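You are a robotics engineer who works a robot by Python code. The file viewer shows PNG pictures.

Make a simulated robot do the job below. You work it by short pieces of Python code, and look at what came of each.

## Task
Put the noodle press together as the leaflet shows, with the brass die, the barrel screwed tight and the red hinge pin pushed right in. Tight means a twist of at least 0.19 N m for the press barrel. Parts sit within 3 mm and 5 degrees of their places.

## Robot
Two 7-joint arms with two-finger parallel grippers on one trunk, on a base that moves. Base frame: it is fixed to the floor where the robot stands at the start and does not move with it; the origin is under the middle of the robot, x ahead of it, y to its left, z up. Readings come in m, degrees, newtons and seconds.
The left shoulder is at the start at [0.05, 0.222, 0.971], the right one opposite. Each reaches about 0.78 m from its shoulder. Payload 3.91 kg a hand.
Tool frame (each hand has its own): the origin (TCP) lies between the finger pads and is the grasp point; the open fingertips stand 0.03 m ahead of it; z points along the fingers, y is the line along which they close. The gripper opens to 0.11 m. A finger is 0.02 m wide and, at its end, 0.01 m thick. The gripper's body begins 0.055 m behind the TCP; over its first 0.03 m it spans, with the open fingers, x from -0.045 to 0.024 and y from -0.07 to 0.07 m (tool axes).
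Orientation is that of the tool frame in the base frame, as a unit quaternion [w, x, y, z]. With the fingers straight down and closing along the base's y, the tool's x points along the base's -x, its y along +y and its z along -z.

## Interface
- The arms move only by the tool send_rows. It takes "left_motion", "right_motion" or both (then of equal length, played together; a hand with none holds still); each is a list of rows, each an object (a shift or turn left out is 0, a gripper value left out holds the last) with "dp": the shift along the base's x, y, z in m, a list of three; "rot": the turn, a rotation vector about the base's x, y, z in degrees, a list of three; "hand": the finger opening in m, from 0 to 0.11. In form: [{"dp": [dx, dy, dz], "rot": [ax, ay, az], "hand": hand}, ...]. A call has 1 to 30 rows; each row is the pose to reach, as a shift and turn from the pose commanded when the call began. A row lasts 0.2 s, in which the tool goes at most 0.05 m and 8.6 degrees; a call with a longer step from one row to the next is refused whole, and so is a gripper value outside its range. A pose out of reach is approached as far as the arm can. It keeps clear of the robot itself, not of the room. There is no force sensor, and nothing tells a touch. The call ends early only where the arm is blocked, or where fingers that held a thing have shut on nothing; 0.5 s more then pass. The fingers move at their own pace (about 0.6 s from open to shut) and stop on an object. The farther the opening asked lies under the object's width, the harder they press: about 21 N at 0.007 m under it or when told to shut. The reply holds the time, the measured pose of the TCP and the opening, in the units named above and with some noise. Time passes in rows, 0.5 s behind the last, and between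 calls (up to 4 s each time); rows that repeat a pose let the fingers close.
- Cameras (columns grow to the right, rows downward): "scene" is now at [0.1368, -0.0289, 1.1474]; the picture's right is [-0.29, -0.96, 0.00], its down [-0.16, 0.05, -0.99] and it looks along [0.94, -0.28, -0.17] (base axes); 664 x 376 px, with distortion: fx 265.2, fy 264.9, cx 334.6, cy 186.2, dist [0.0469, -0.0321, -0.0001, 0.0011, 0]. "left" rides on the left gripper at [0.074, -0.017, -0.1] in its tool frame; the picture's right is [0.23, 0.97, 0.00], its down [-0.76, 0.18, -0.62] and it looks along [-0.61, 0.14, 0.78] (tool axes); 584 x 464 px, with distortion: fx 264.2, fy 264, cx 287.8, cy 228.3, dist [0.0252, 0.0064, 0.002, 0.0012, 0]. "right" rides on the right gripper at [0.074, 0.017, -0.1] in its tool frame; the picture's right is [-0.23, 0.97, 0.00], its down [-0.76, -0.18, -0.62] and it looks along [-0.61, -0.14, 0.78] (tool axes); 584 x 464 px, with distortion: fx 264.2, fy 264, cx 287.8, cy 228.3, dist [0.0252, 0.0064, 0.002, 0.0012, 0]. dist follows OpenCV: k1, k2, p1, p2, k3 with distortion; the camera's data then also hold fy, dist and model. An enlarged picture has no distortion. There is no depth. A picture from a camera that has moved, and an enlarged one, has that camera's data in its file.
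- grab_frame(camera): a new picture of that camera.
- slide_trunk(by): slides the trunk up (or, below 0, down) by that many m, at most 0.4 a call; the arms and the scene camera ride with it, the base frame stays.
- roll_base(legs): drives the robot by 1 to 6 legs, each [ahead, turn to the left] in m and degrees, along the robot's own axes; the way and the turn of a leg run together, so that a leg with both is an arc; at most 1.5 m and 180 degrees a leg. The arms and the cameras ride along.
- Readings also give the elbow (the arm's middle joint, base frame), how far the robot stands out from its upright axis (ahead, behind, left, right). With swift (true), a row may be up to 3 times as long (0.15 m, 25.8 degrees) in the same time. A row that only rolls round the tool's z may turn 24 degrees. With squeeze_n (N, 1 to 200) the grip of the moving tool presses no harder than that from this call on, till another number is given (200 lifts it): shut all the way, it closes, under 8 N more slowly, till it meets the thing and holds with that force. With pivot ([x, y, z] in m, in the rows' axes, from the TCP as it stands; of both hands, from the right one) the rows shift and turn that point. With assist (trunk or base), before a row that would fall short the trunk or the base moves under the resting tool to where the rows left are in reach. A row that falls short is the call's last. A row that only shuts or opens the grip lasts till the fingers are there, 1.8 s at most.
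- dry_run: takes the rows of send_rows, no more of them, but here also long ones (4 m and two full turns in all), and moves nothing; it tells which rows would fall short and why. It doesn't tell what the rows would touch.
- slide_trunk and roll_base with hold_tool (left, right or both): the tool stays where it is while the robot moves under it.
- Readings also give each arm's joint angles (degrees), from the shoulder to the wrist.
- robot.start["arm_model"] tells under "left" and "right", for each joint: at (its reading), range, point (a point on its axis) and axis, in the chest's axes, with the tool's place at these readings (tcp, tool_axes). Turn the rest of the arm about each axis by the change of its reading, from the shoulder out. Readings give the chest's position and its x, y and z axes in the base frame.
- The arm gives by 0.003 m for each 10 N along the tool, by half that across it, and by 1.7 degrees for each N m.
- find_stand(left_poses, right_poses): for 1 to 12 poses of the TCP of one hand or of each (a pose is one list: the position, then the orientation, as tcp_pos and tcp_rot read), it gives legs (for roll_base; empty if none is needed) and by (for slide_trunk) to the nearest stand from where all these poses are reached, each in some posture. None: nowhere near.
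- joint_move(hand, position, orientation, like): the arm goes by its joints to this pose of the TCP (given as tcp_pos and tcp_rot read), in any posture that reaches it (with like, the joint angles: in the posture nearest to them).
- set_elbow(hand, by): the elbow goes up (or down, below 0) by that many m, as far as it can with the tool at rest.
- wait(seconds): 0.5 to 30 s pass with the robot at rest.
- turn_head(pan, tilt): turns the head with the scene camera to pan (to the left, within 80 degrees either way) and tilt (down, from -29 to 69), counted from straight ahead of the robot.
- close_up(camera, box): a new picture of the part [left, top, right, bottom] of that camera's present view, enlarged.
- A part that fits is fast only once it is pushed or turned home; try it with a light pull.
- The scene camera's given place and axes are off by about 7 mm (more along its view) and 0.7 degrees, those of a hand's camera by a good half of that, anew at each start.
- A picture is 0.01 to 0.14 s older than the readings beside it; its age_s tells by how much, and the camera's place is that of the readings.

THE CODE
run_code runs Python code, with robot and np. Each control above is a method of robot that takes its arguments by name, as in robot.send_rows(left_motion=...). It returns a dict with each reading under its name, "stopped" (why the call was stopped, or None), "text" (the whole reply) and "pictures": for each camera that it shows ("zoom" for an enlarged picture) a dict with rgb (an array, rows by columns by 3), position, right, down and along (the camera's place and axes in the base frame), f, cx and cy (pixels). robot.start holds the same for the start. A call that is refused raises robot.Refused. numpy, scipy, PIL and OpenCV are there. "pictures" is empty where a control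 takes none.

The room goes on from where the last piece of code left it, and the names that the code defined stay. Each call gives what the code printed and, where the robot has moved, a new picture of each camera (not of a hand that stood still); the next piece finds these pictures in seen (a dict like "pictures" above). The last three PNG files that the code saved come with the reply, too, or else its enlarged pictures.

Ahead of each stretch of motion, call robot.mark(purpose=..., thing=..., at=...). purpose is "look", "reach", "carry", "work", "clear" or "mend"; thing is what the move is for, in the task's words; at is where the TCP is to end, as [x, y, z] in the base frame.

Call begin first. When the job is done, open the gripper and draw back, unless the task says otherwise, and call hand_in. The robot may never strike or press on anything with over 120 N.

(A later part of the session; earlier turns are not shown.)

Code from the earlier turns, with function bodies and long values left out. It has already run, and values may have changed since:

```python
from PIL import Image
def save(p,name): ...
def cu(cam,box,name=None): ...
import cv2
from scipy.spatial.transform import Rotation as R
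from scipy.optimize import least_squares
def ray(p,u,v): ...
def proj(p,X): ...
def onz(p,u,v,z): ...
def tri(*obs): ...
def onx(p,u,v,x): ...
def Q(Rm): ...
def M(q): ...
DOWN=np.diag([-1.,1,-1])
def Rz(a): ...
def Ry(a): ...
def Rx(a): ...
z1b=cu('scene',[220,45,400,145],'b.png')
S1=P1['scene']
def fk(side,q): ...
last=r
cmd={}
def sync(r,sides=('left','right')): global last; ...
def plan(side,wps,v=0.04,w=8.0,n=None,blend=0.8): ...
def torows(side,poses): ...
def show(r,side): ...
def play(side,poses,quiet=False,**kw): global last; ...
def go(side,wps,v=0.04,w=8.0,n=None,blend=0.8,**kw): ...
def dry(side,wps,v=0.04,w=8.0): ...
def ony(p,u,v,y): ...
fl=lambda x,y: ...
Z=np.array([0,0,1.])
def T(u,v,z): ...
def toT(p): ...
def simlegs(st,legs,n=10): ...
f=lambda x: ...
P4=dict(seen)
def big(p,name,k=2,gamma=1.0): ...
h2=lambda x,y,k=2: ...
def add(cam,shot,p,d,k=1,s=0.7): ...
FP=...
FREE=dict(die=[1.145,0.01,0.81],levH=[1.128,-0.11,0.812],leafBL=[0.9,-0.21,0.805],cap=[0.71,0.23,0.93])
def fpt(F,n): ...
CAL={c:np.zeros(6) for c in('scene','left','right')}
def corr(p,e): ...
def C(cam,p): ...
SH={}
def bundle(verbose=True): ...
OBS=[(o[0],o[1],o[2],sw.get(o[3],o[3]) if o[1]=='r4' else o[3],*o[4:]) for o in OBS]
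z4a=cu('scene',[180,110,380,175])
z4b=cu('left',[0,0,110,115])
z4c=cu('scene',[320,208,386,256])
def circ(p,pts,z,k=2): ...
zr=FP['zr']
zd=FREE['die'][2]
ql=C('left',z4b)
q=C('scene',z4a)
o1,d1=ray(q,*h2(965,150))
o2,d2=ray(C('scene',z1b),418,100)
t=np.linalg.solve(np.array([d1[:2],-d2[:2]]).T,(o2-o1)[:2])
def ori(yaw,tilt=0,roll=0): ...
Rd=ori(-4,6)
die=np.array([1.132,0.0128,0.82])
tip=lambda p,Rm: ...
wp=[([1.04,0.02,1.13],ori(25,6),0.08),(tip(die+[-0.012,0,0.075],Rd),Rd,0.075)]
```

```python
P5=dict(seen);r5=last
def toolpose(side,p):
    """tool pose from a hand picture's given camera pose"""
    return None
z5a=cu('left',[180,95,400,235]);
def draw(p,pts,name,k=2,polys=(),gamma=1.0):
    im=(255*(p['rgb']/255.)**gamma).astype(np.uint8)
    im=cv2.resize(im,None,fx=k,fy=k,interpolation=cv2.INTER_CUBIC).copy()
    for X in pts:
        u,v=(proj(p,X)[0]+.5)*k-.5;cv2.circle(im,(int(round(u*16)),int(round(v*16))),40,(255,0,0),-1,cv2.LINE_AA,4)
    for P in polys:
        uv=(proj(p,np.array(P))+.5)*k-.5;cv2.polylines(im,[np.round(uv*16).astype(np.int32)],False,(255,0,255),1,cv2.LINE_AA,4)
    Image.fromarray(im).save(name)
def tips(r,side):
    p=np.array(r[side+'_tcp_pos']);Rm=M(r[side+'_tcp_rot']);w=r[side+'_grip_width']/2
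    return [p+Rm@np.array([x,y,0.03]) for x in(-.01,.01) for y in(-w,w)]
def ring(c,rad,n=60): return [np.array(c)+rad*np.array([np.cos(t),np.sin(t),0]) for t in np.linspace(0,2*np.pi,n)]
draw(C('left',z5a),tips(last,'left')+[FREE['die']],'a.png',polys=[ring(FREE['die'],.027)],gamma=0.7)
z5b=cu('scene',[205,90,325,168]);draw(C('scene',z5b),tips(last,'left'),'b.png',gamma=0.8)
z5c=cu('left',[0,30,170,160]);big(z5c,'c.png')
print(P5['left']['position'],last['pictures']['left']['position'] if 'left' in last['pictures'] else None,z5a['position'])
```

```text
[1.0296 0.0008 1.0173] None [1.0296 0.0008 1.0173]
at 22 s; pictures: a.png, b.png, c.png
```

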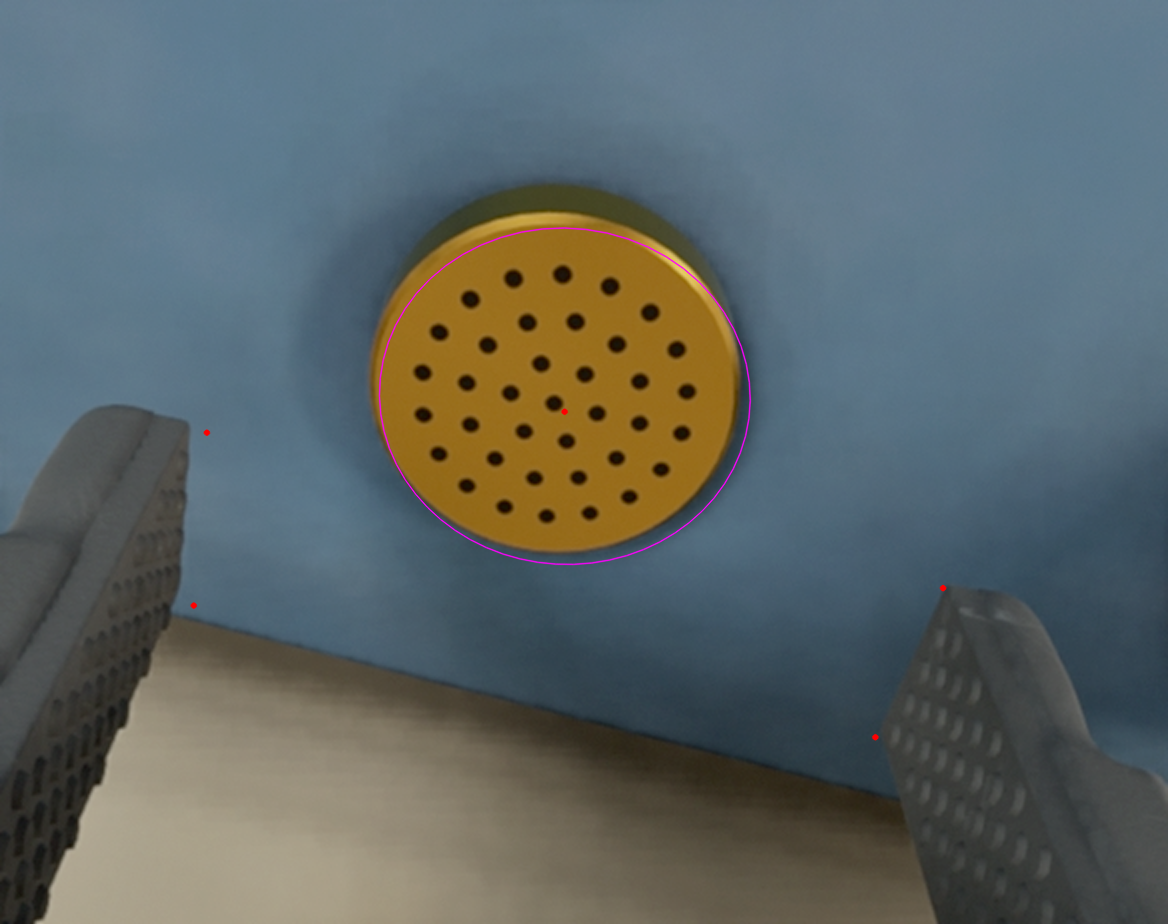

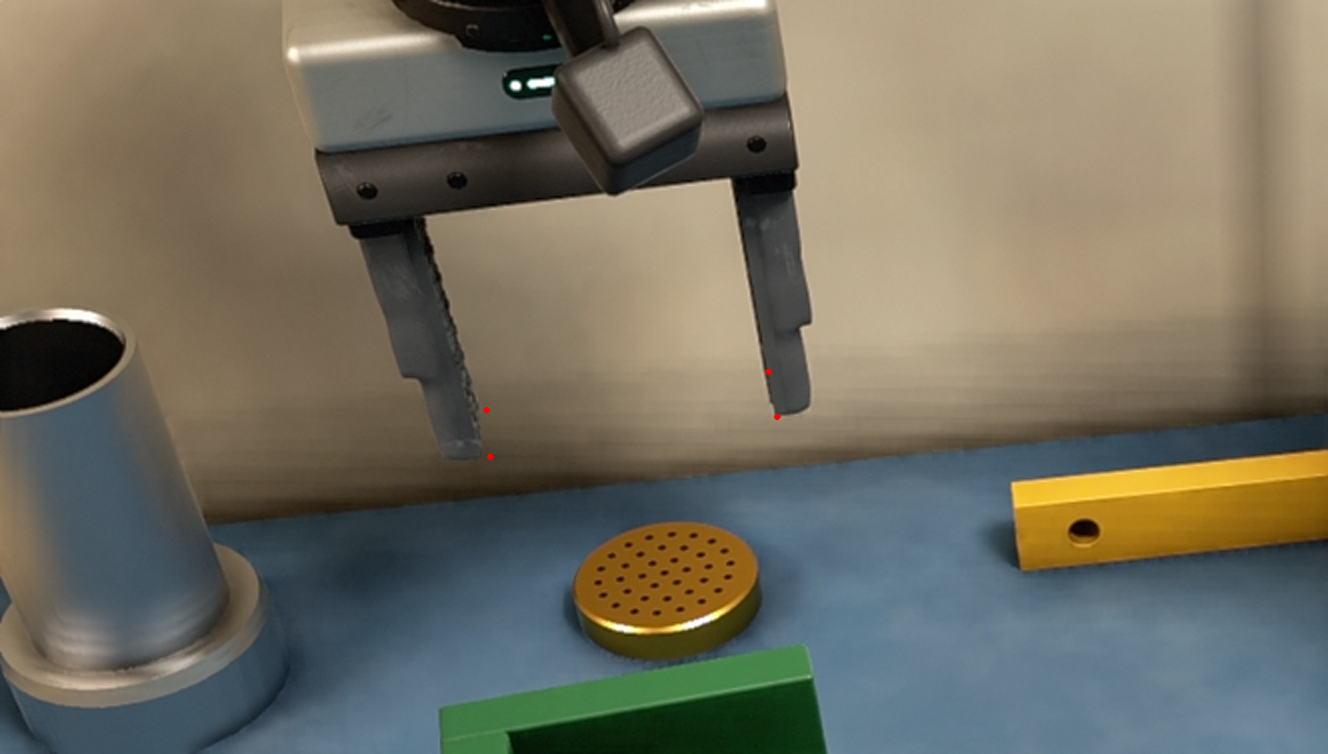

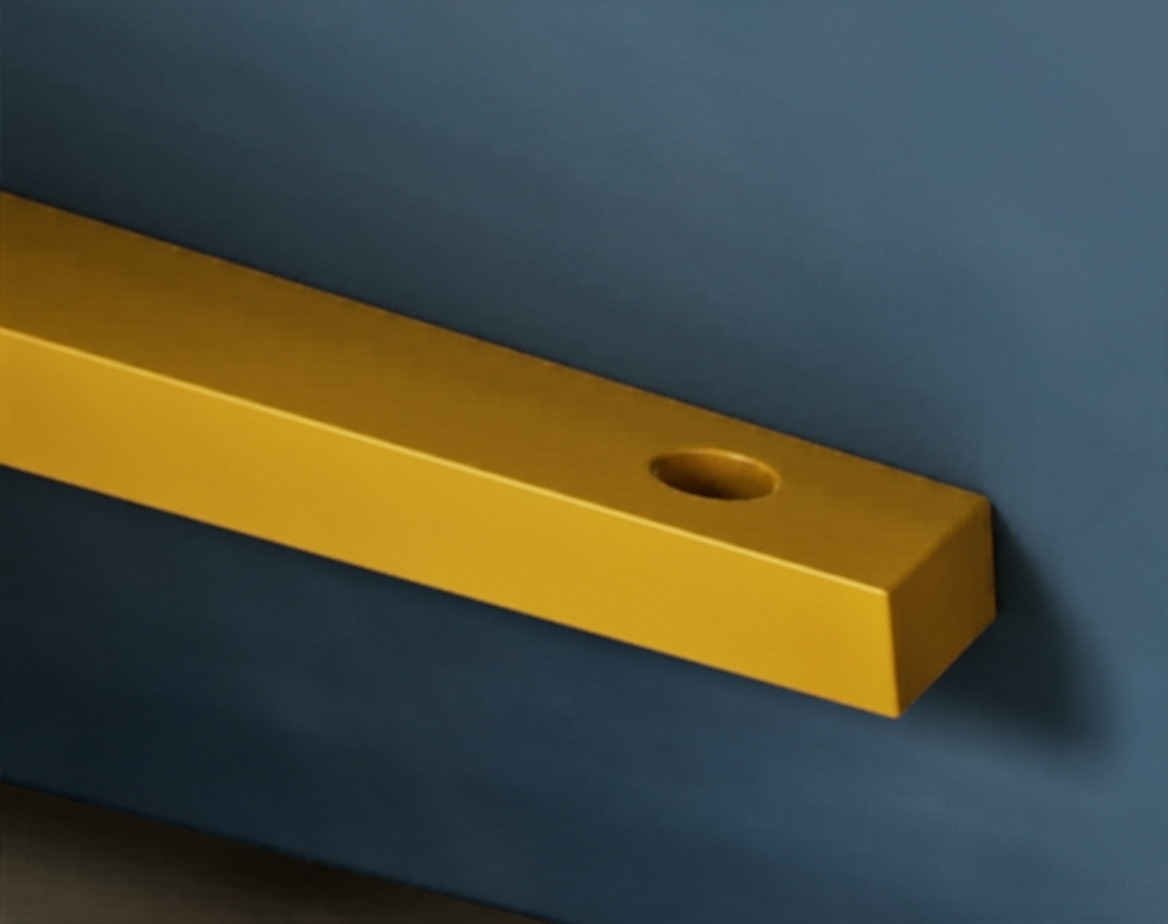

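```python
import inspect
PRI={}
def bundle(verbose=True):
    shots=sorted({o[1] for o in OBS});fk_=list(FP);fr=list(FREE);cams=list(CAL)
    x0=np.concatenate([[FP[k] for k in fk_],np.ravel([FREE[k] for k in fr]),np.ravel([CAL[c] for c in cams]),np.ravel([SH.get(s,np.zeros(6)) for s in shots])])
    def un(x):
        i=len(fk_);F=dict(zip(fk_,x[:i]));G={k:x[i+3*j:i+3*j+3] for j,k in enumerate(fr)};i+=3*len(fr)
        Cc={c:x[i+6*j:i+6*j+6] for j,c in enumerate(cams)};i+=18
        return F,G,Cc,{s:x[i+6*j:i+6*j+6] for j,s in enumerate(shots)}
    groups={}
    for o in OBS: groups.setdefault(id(o[2]),[]).append(o)
    def res(x):
        F,G,Cc,Sh=un(x);out=[];pt={}
        for g in groups.values():
            q=corr(g[0][2],Cc[g[0][0]]+Sh[g[0][1]])
            for o in g:
                if o[3] not in pt: pt[o[3]]=G[o[3]] if o[3] in G else fpt(F,o[3])
            uv=proj(q,np.array([pt[o[3]] for o in g]))
            out.append(((uv-np.array([o[4:6] for o in g]))/np.array([o[6] for o in g])[:,None]).ravel())
        for c in cams: out.append(Cc[c]/(np.array([4,4,7,.5,.5,.5])*(1 if c=='scene' else .6)))
        for s in shots: out.append(Sh[s]/np.array([.4,.4,.4,.06,.06,.06]))
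        for k,(X,s) in PRI.items(): out.append((G[k]-X)/s)
        return np.concatenate(out)
    s=least_squares(res,x0,x_scale='jac',loss='soft_l1',f_scale=2,max_nfev=25);F,G,Cc,Sh=un(s.x)
    FP.update(F);FREE.update(G);CAL.update(Cc);SH.update(Sh)
    sd=np.sqrt(np.diag(np.linalg.pinv(s.jac.T@s.jac)));Fs,Gs,Cs,_=un(sd)
    if verbose:
        print({k:round(float(v),4) for k,v in F.items()})
        for k in G: print(k,G[k],Gs[k],(G[k]-PRI[k][0]) if k in PRI else '')
        for c in cams: print(c,Cc[c].round(2),Cs[c].round(2))
        rr=res(s.x);i=0
        for g in groups.values():
            e=rr[i:i+2*len(g)].reshape(-1,2);i+=2*len(g)
            print(g[0][1],np.sqrt((e**2).mean()).round(2),[(o[3],x.round(1)) for o,x in zip(g,e) if abs(x).max()>2.5],end='; ')
        print()
def addtip(name,r,side,x,sy,extra=0.001):
    X=np.array(r[side+'_tcp_pos'])+M(r[side+'_tcp_rot'])@np.array([x,sy*(r[side+'_grip_width']/2+extra),0.03]);FREE[name]=X.copy();PRI[name]=(X,0.0005)
addtip('t5L',r5,'left',.01,1);addtip('t5R',r5,'left',.01,-1)
FREE.update(levTF=np.array([1.116,-0.09,0.842]),levBF=np.array([1.116,-0.09,0.82]),levTB=np.array([1.128,-0.09,0.842]))
add('left','l5',z5a,dict(die=(554,403),t5L=(947,585),t5R=(190,421)),2)
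add('left','l5',z5c,dict(levH=(715,474),levTF=(888,592),levTB=(897,718),levBF=(989,496)),2,1.2)
add('scene','s5',z5b,dict(die=(665,573),t5L=(482,458),t5R=(779,415),levH=(1084,532),levTF=(1015,507),levTB=(1011,482),levBF=(1020,571)),2)
bundle()
print(circ(C('left',z5a),[(371,380),(556,210),(740,385),(556,552)],FREE['die'][2]-0.0005))
for d in (.009,.01,.011,.012): print(d,np.linalg.norm((onz(C('left',z5a),*h2(560,183),FREE['die'][2]-d)-FREE['die'])[:2]),np.linalg.norm((onz(C('scene',z5b),*h2(665,660),FREE['die'][2]-d)-FREE['die'])[:2]))
z5d=cu('left',[395,135,584,320]);big(z5d,'a.png')
```

```text
{'x': 0.7239, 'y': -0.0911, 'yaw': -2.4411, 'hd': 0.0498, 'bl': 0.1596, 'br': -0.1597, 'zb': 0.9153, 'pd': 0.0141, 'pl': 0.1379, 'pr': 0.0942, 'zp': 1.0946, 'hb': 0.11, 'hz': 1.079, 'sd': 0.0137, 'sl': -0.1228, 'sr': -0.1418, 'zs': 1.0769, 'zr': 0.9328}
die [1.1321 0.0118 0.8318] [0.0006 0.0004 0.001 ] 
levH [ 1.1114 -0.1107  0.8327] [0.0006 0.0005 0.0008] 
leafBL [ 0.876  -0.2047  0.8203] [0.0026 0.0014 0.0032] 
cap [0.7007 0.2247 0.9403] [0.0009 0.0009 0.0014] 
t5L [1.1106 0.0523 0.8955] [0.0004 0.0004 0.0004] [ 0.0003  0.0001 -0.0001]
t5R [ 1.1049 -0.0266  0.8953] [0.0004 0.0004 0.0004] [-0.0002 -0.0001  0.    ]
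levTF [ 1.1146 -0.0912  0.844 ] [0.0006 0.0005 0.0009] 
levBF [ 1.1141 -0.0908  0.8212] [0.0006 0.0005 0.001 ] 
levTB [ 1.1268 -0.093   0.8446] [0.0007 0.0006 0.001 ] 
scene [ 2.41 -4.27 -1.36  0.39 -0.08 -0.05] [0.86 1.   0.92 0.08 0.07 0.08]
left [ 0.25 -0.21 -0.87 -0.06  0.14  0.02] [0.58 0.64 0.71 0.09 0.08 0.08]
right [-3.95 -6.03 -0.46 -0.07  0.25 -0.13] [2.17 1.84 1.58 0.15 0.17 0.16]
s4 0.83 []; l4 0.79 []; r4 0.98 [('sFL', array([-2.5, -0.4]))]; s1 0.73 []; s1 1.52 [('pFR', array([-3.2, -2.9]))]; l1 0.72 []; r1 0.48 []; s0 0.77 []; l0 0.71 []; s4 0.85 []; l4 0.63 []; l5 0.25 []; l5 0.15 []; s5 0.47 []; 
(array([1.1313, 0.0117, 0.0269]), np.float64(0.0002))
0.009 0.028143380546767776 0.02997114004403165
0.01 0.027755043817785336 0.028682606173012163
0.011 0.027366718536610338 0.02739673263989016
0.012 0.026978405197579613 0.02611391244021981
at 22 s; pictures: a.png
```

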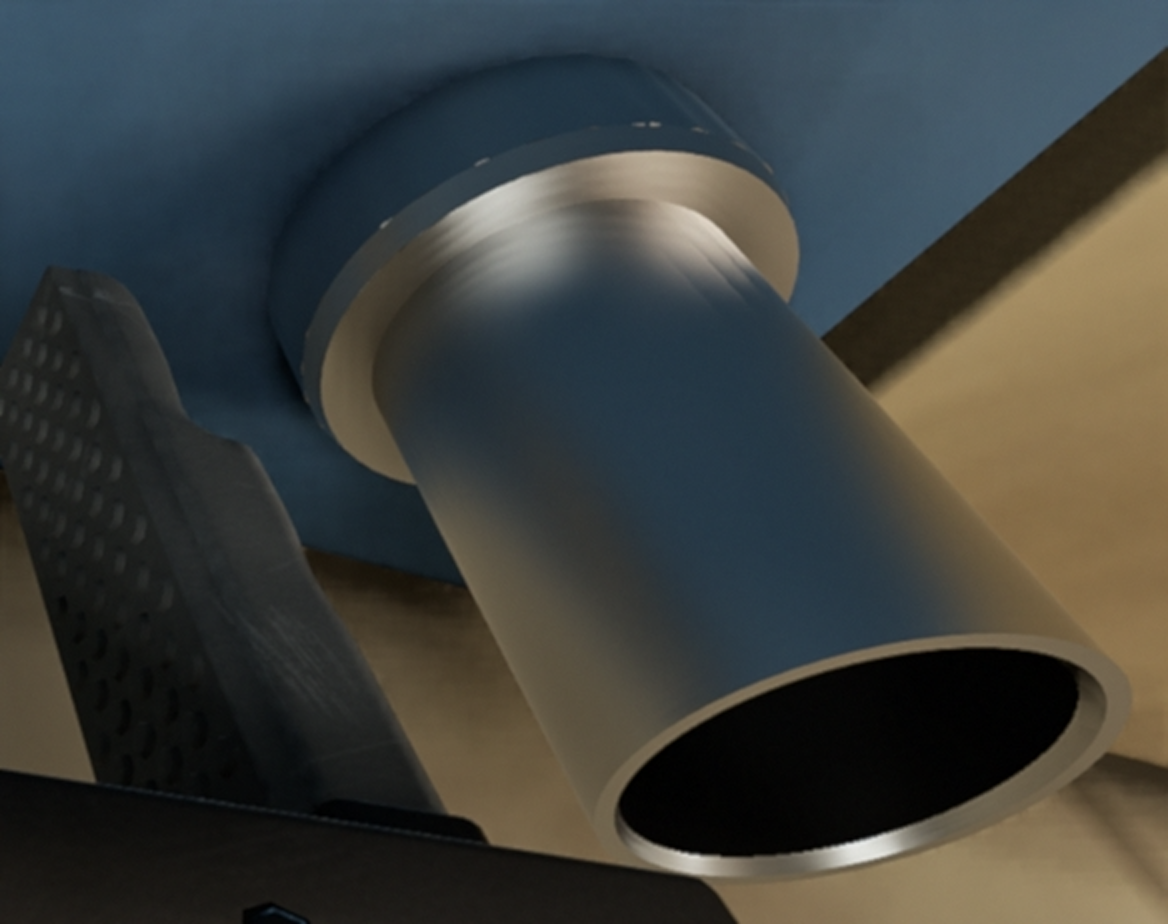

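```python
ql=C('left',z5d);qs=C('scene',z4a)
for z in (.922,.925,.928): print(z,circ(ql,[(596,815),(740,688),(970,634),(1131,705),(1020,818),(750,880)],z),circ(qs,[(48,285),(143,238),(196,263),(100,316)],z),'inner',circ(ql,[(615,812),(960,647),(1105,708),(745,705)],z))
print('flange',circ(ql,[(268,290),(330,165),(440,88),(580,54)],.82))
def rebase(side):
    cmd[side][0]=np.array(last[side+'_tcp_pos'],float);cmd[side][1]=M(last[side+'_tcp_rot'])
def grip(side,w,n=1,**kw): return play(side,[(cmd[side][0],cmd[side][1],w)]*n,**kw)
rebase('left')
Rd=ori(-4,5);die=np.array([1.1318,0.0118,0.82])
r=go('left',[(tip(die+[0,0,0.03],Rd),Rd,None),(tip(die+[0,0,0.004],Rd),Rd,None,0.015)],v=0.025)
print(tips(last,'left'))
```

```text
0.922 (array([1.1508, 0.1688, 0.029 ]), np.float64(0.0013)) (array([1.1529, 0.1601, 0.027 ]), np.float64(0.0003)) inner (array([1.1516, 0.1689, 0.0265]), np.float64(0.0005))
0.925 (array([1.147 , 0.1635, 0.0281]), np.float64(0.0012)) (array([1.1475, 0.1589, 0.0268]), np.float64(0.0003)) inner (array([1.1477, 0.1636, 0.0256]), np.float64(0.0005))
0.928 (array([1.1432, 0.1583, 0.0272]), np.float64(0.0012)) (array([1.1421, 0.1578, 0.0266]), np.float64(0.0003)) inner (array([1.1439, 0.1584, 0.0248]), np.float64(0.0005))
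flange (array([1.1438, 0.1586, 0.037 ]), np.float64(0.0))
t 23.7 left [1.131  0.0105 0.8614] err mm [ 1.8 -1.5  7.5] deg [-1.19  0.22 -0.07] grip 0.077 q [  84.3   52.8 -115.9   37.2  -68.3   64.5 -148.9] elbow [0.8831 0.1572 1.1458] chest z 1.1714 
[array([ 1.1407, -0.0294,  0.8332]), array([1.1462, 0.0474, 0.8316]), array([ 1.1208, -0.028 ,  0.8315]), array([1.1263, 0.0488, 0.8299])]
at 24 s; pictures: scene, left
```

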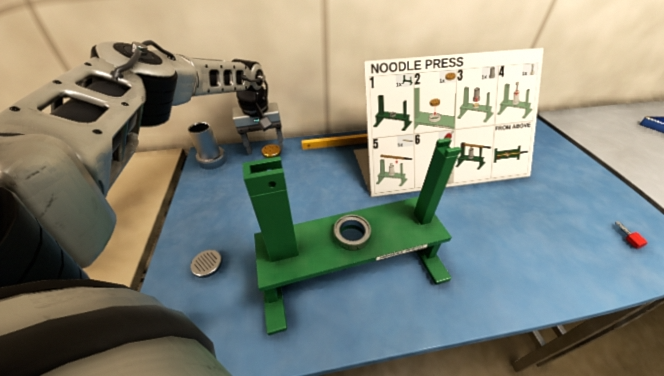

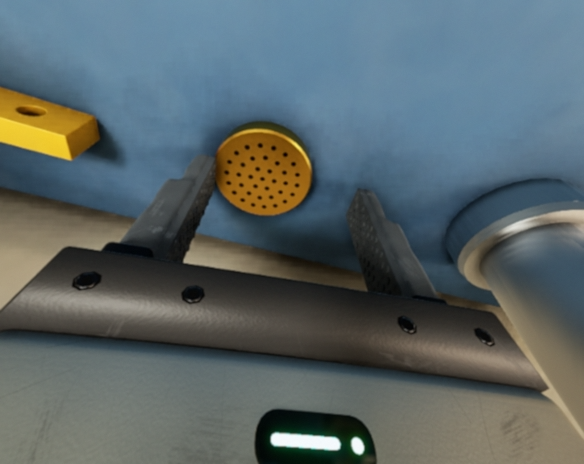

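```python
print(last['text'])
print(seen['left']['position'])
z=cu('scene',[180,50,330,175]);big(z,'a.png')
r=robot.wait(seconds=0.5);last=r;show(r,'left')
z=cu('scene',[225,115,315,168]);draw(C('scene',z),tips(last,'left'),'b.png',gamma=0.8)
z6=cu('left',[180,95,400,235]);draw(C('left',z6),tips(last,'left'),'c.png',polys=[ring(FREE['die'],.027)],gamma=0.7)
```

```text
t: 23.7
left_tcp_pos: [1.131, 0.0105, 0.8614]
left_tcp_rot: [0.042, 0.035, 0.998, -0.012]
left_grip_width: 0.077
left_joint angles: [84.3, 52.8, -115.9, 37.2, -68.3, 64.5, -148.9]
left_elbow: [0.8831, 0.1572, 1.1458]
right_tcp_pos: [0.3933, -0.2576, 1.3587]
right_tcp_rot: [0.001, 0.45, 0.893, 0.001]
right_grip_width: 0.1095
right_joint angles: [164.0, 36.5, -113.5, 89.2, -32.1, 115.1, -126.4]
right_elbow: [0.1451, -0.2456, 1.4112]
left joints allow a turn about the tool's z of: [20.0, -320.0]
trunk travel left (down, up): [-0.414, 0.069]
robot x, y, heading: [0.3782, 0.0822, -53.7]
stands out: [0.56, 0.293, 0.615, 0.459]
chest position: [0.3755, 0.084, 1.1714]
chest axes: [[0.5936, -0.8047, 0.002], [0.8047, 0.5936, 0.0018], [-0.0026, 0.0005, 1.0]]
head pan, tilt: [34.9, 45.0]
[1.0474 0.0025 0.9557]
t 24.2 left [1.1312 0.0105 0.8612] err mm [ 2.  -1.5  7.3] deg [-1.65  0.24 -0.09] grip 0.0769 q [  84.2   52.9 -115.7   37.2  -68.1   64.5 -149.2] elbow [0.8836 0.1553 1.1402] chest z 1.1711
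at 24 s; pictures: scene, a.png, b.png, c.png
```

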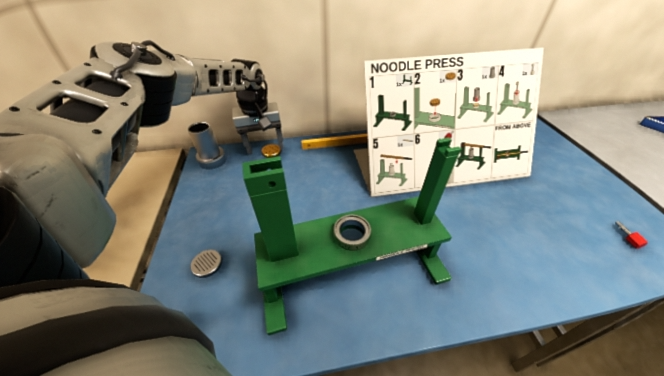

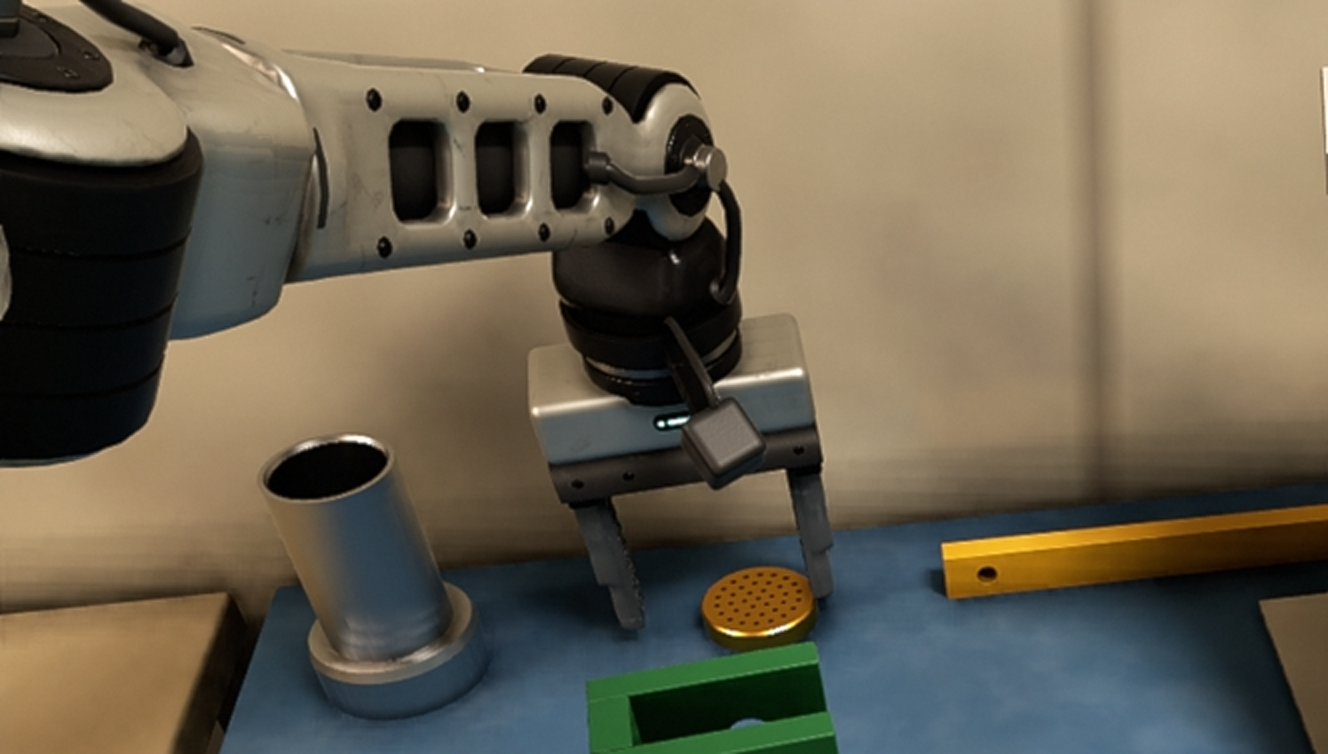

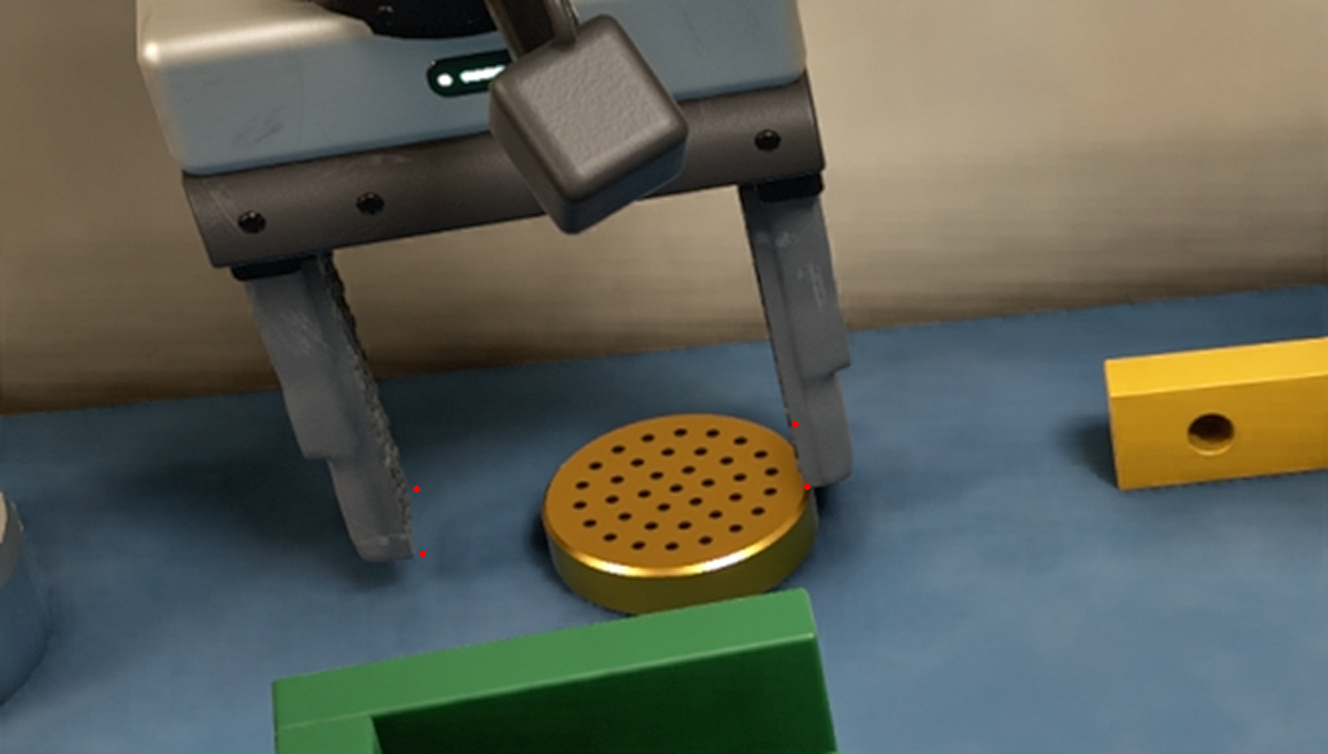

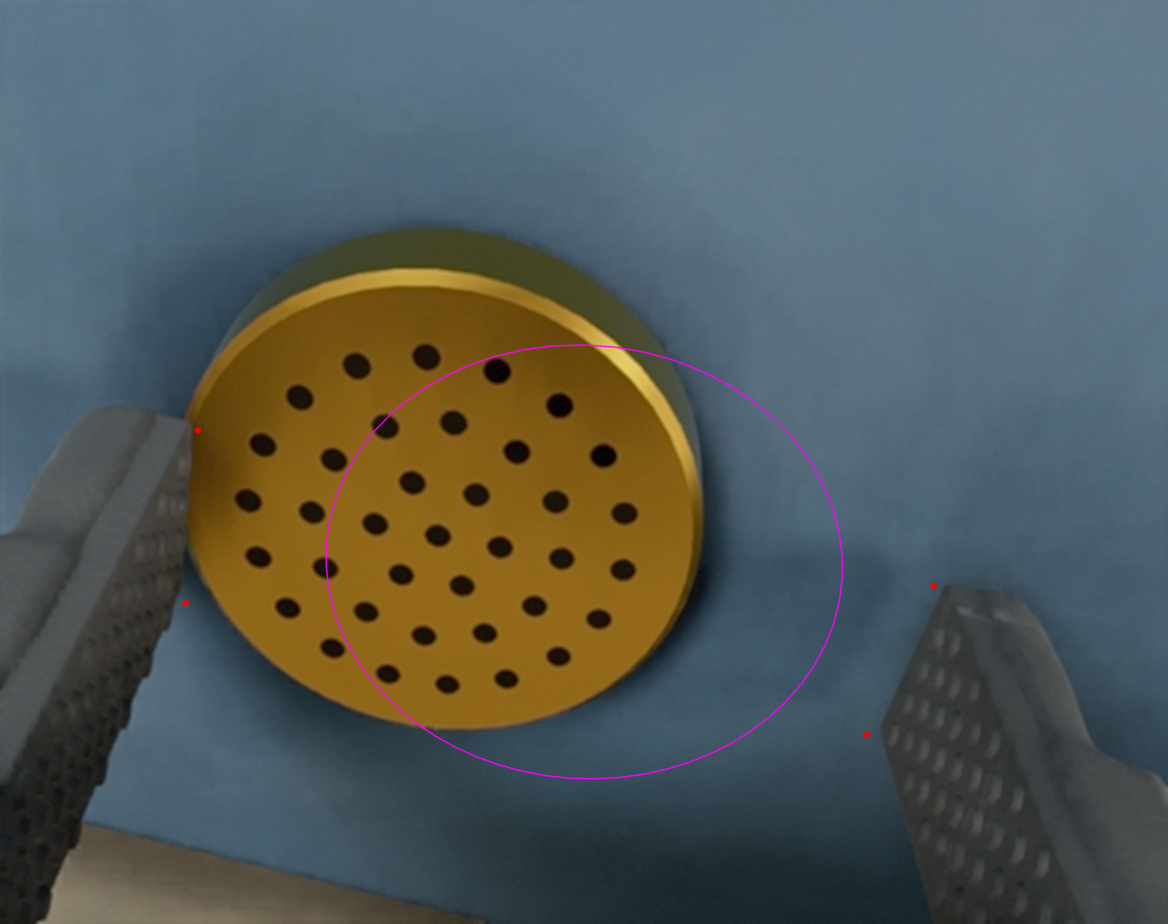

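```python
d2=onz(C('left',z6),*h2(438,535),0.832);print(d2,onz(C('scene',z),*h2(676,488),0.832))
die=np.array([d2[0],d2[1],0.82])
robot.mark(purpose='mend',thing='brass die',at=[float(x) for x in tip(die+[0,0,0.004],Rd)])
p=cmd['left'][0]
r=go('left',[(p+[0,0,0.016],Rd,0.082),(tip(die+[0,0,0.019],Rd),Rd,None)],v=0.01,blend=0.3)
z6=cu('left',[180,95,400,235]);draw(C('left',z6),tips(last,'left'),'c.png',polys=[ring(d2,.027)],gamma=0.7)
```

```text
[ 1.1283 -0.0038  0.832 ] [ 1.1284 -0.0029  0.832 ]
t 25.6 left [ 1.1275 -0.0039  0.868 ] err mm [ 1.8 -0.3 -0.9] deg [ 0.08  0.3  -0.13] grip 0.0809 q [  86.    51.3 -116.5   38.1  -70.1   66.3 -146.2] elbow [0.883  0.1448 1.1499] chest z 1.1702
at 26 s; pictures: scene, left, c.png
```

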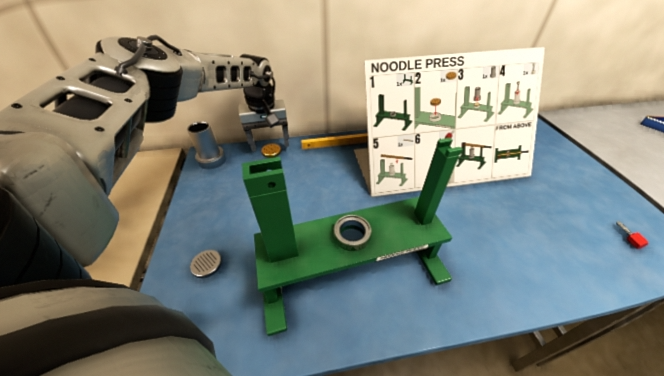

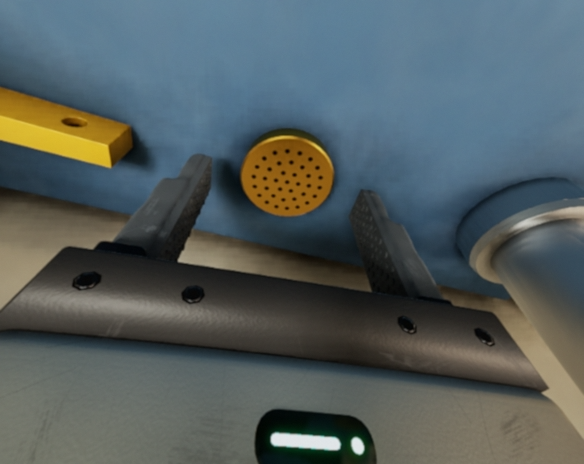

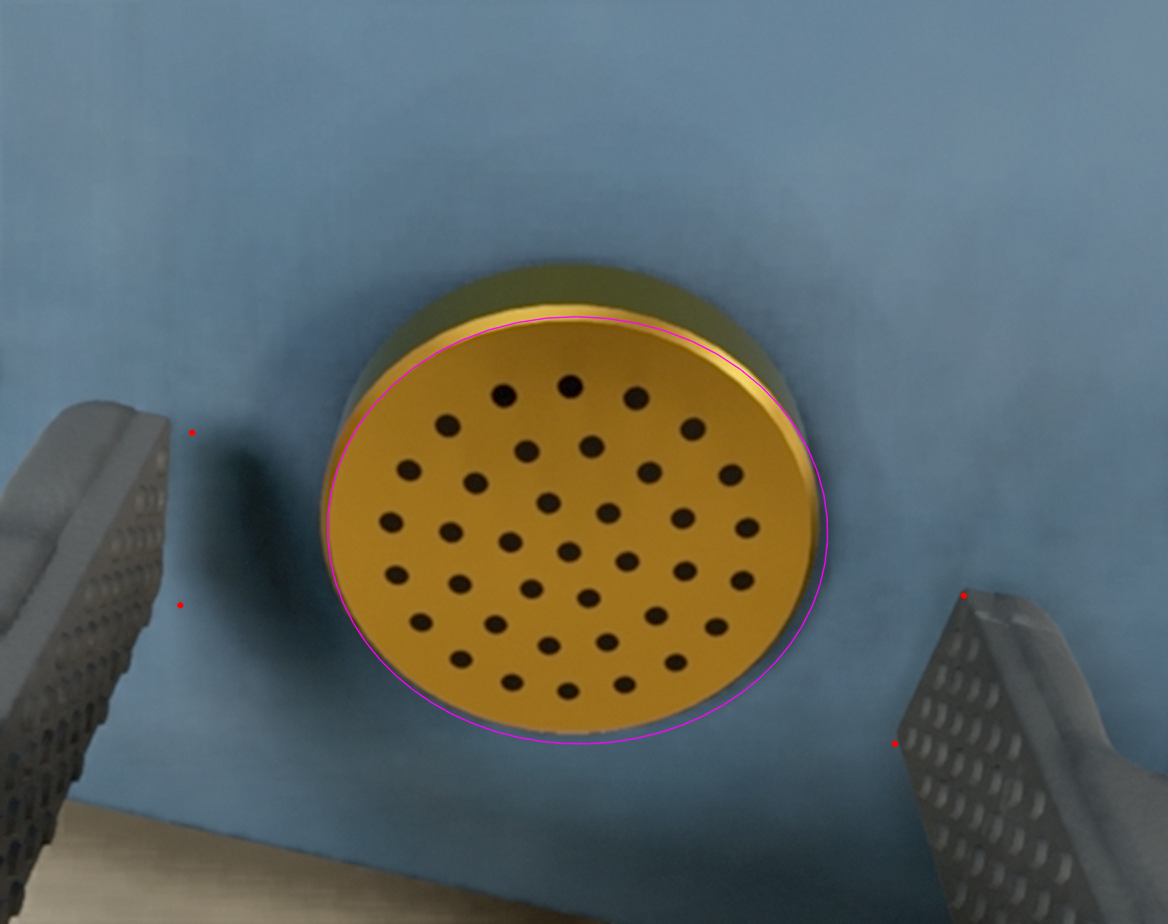

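```python
def TC(side,p):
    s=1 if side=='left' else -1
    q=dict(p);q['position']=np.array([0.074,-0.0172*s,-0.1]);q['right']=np.array([0.2265*s,0.974,0]);q['down']=np.array([-0.762,0.177*s,-0.623]);q['along']=np.array([-0.607,0.141*s,0.782])
    return corr(q,CAL[side])
def toolof(side,p):
    s=1 if side=='left' else -1
    A=np.array([[0.2265*s,0.974,0],[-0.762,0.177*s,-0.623],[-0.607,0.141*s,0.782]]).T;B=np.array([p['right'],p['down'],p['along']]).T
    Rm=R.from_matrix(B@np.linalg.inv(A)).as_matrix();return np.array(p['position'])-Rm@np.array([0.074,-0.0172*s,-0.1]),Rm
q=TC('left',z6);print(onz(q,*h2(170,416),0.03),onz(q,*h2(967,590),0.03),toolof('left',z6)[0])
d3=onz(C('left',z6),*h2(569,552),0.832);print(d3)
pt=(toolof('left',z6)[0]+np.array(last['left_tcp_pos']))/2
cmd['left'][0]=pt
die=np.array([*((d2+d3)/2)[:2],0.82])
robot.mark(purpose='reach',thing='brass die',at=[float(x) for x in tip(die+[0,0,0.004],Rd)])
r=go('left',[(tip(die+[0,0,0.004],Rd),Rd,0.072)],v=0.008)
if abs(r['left_tcp_pos'][2]-cmd['left'][0][2])<0.002:
    r=grip('left',0.04)
z7=cu('left',[180,95,400,235]);big(z7,'a.png',gamma=0.7)
z7s=cu('scene',[225,115,315,168]);big(z7s,'b.png')
```

```text
[ 0.0109 -0.0423  0.03  ] [0.0104 0.0411 0.03  ] [ 1.1273 -0.0043  0.8677]
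[ 1.128  -0.0047  0.832 ]
t 26.6 left [ 1.126  -0.0026  0.8532] err mm [ 0.4  1.4 -0.7] deg [-0.03  0.41 -0.25] grip 0.0721 q [  83.7   50.6 -116.    36.7  -69.5   64.9 -146.8] elbow [0.881  0.142  1.1381] chest z 1.1702 
t 27.1 left [ 1.1259 -0.0028  0.853 ] err mm [ 0.3  1.2 -0.9] deg [-0.03  0.41 -0.25] grip 0.0533 q [  83.7   50.6 -116.    36.7  -69.5   64.9 -146.8] elbow [0.881  0.142  1.1381] chest z 1.1702
at 27 s; pictures: scene, left, a.png, b.png
```

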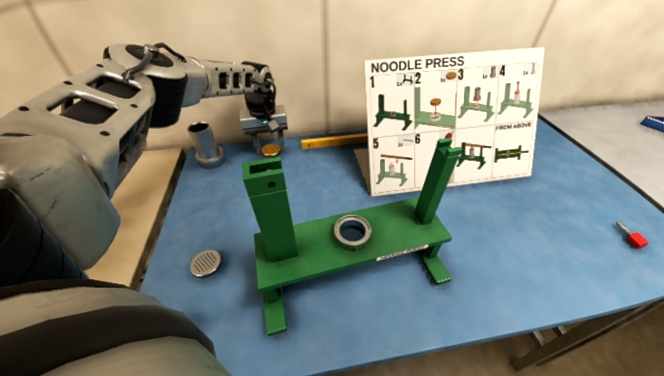

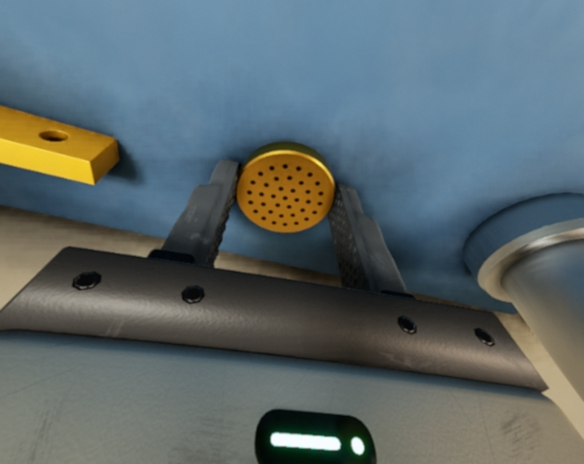

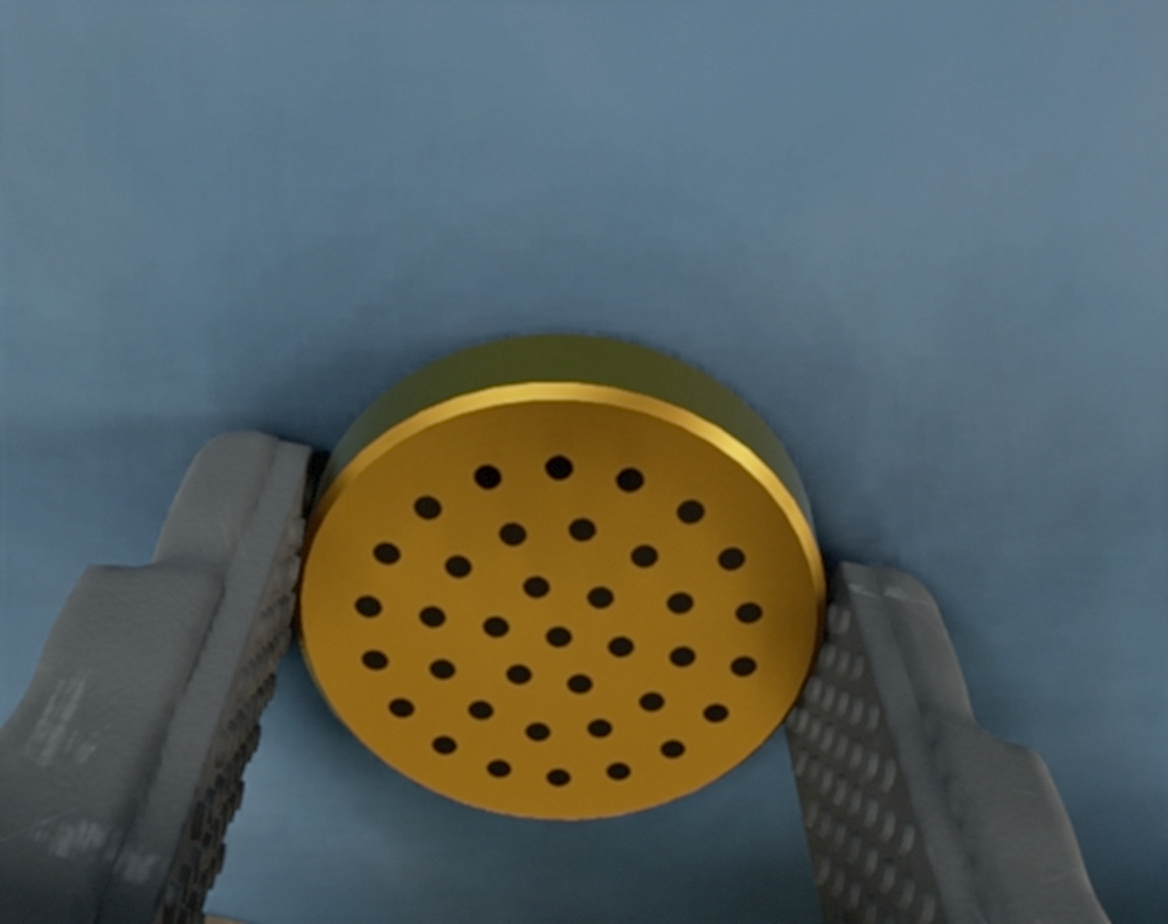

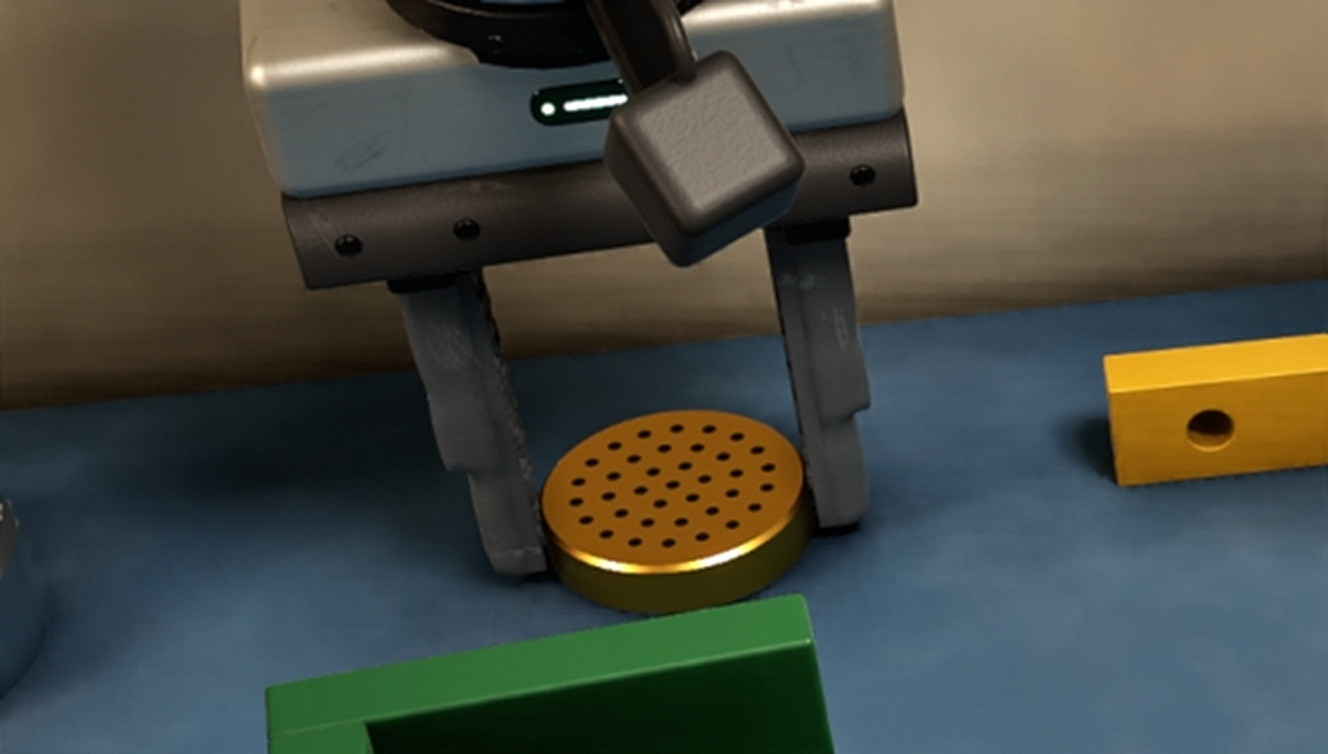

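```python
pt,Rt=toolof('left',z7)
dt=onz(C('left',z7),*h2(558,637),0.832);die_t=Rt.T@(dt-pt);up_t=Rt.T@Z;print(die_t,up_t)
rebase('left')
FY=FP['yaw'];RC=np.array([0.7241,-0.0911,0])
Rp=ori(180+FY,4.6)
end=RC+[0,0,0.942+0.022]-Rp@die_t
wp=[([1.10,-0.005,0.93],ori(5,5),None),([0.95,-0.04,1.07],ori(85,5),None),([0.80,-0.092,1.08],ori(170,4.6),None),(end+[0,0,0.04],Rp,None,0.03),(end,Rp,None,0.02)]
d=dry('left',wp)
if 'every row' in d['text']:
    robot.mark(purpose='carry',thing='brass die',at=[float(x) for x in end-[0,0,0.022]])
    r=go('left',wp,blend=1.5)
```

```text
[-0.0004 -0.0009  0.0223] [-0.0801  0.0008 -0.9968]
left hand would fall short: row 26, 27, 28, 29 (row 26: joint 7 at its end (1 is at the shoulder); short by 0.005 m and 69.0 degrees; another posture of the arm reaches the last pose; with assist the robot looks for a place from which the rows are in reach)
at 27 s; pictures: scene
```

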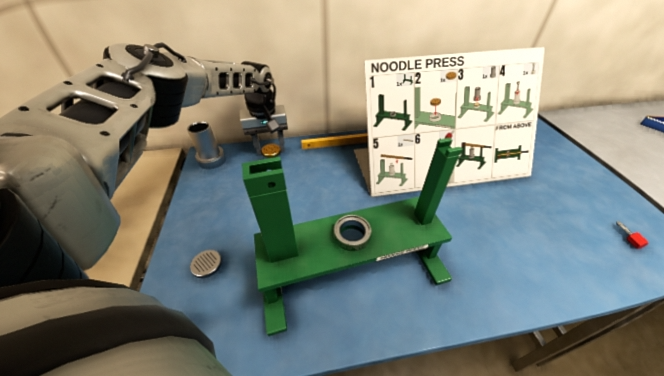

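```python
def torows(side,poses):
    p0,R0,h0=cmd[side];rows=[];prev=np.zeros(3)
    for p,Rm,h in poses:
        rv=R.from_matrix(Rm@R0.T).as_rotvec(degrees=True);a=np.linalg.norm(rv)
        if a>1e-6: rv=min([rv/a*(a+360*k) for k in(-2,-1,0,1)],key=lambda x:np.linalg.norm(x-prev))
        prev=rv
        row=dict(dp=[float(x) for x in p-p0],rot=[float(x) for x in rv])
        if any(abs(q[2]-h0)>1e-6 for q in poses): row['hand']=float(np.clip(h,0,0.11))
        rows.append(row)
    return rows
print(len(plan('left',wp)),len(plan('left',wp,w=8.3,v=0.045)))
d=dry('left',wp)
if 'every row' in d['text']:
    robot.mark(purpose='carry',thing='brass die',at=[float(x) for x in end-[0,0,0.022]])
    r=go('left',wp,blend=1.5,w=8.3,v=0.045)
```

```text
29 28
every row is in reach
t 33.2 left [ 0.7279 -0.091   0.9853] err mm [ 1.6  1.1 -0.9] deg [ 0.13  0.21 -0.2 ] grip 0.0533 q [ 120.5   48.  -124.8  124.   -74.4   68.   117.2] elbow [0.8651 0.1509 1.2669] chest z 1.1699
at 33 s; pictures: scene, left
```

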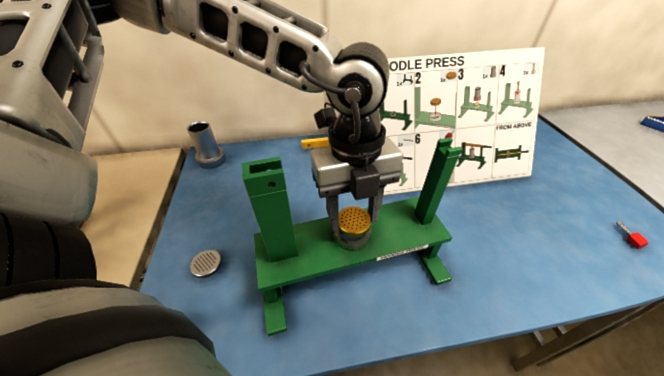

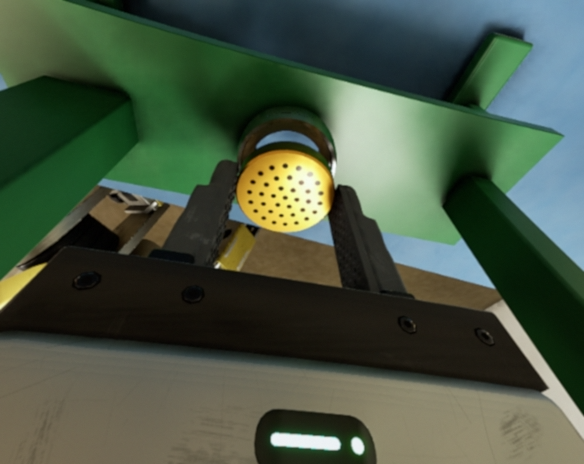

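```python
P8=dict(seen);r8=last
z8=cu('left',[180,85,400,235]);pt,Rt=toolof('left',z8);dc=pt+Rt@die_t;print(pt,dc)
rc=RC+[0,0,FP['zr']]
draw(C('left',z8),[dc],'a.png',polys=[ring(rc,.030),ring(rc,.0283)],gamma=0.7)
z8s=cu('scene',[315,195,395,262]);draw(C('scene',z8s),[dc],'b.png',polys=[ring(rc,.030),ring(dc-[0,0,.012],.027)],gamma=0.6)
z8w=cu('left',[0,0,584,300]);draw(C('left',z8w),[fpt(FP,n) for n in('bBR','bFR','bBL')],'c.png',gamma=0.7)
```

```text
[ 0.7256 -0.0918  0.9851] [ 0.7234 -0.0907  0.963 ]
at 33 s; pictures: a.png, b.png, c.png
```

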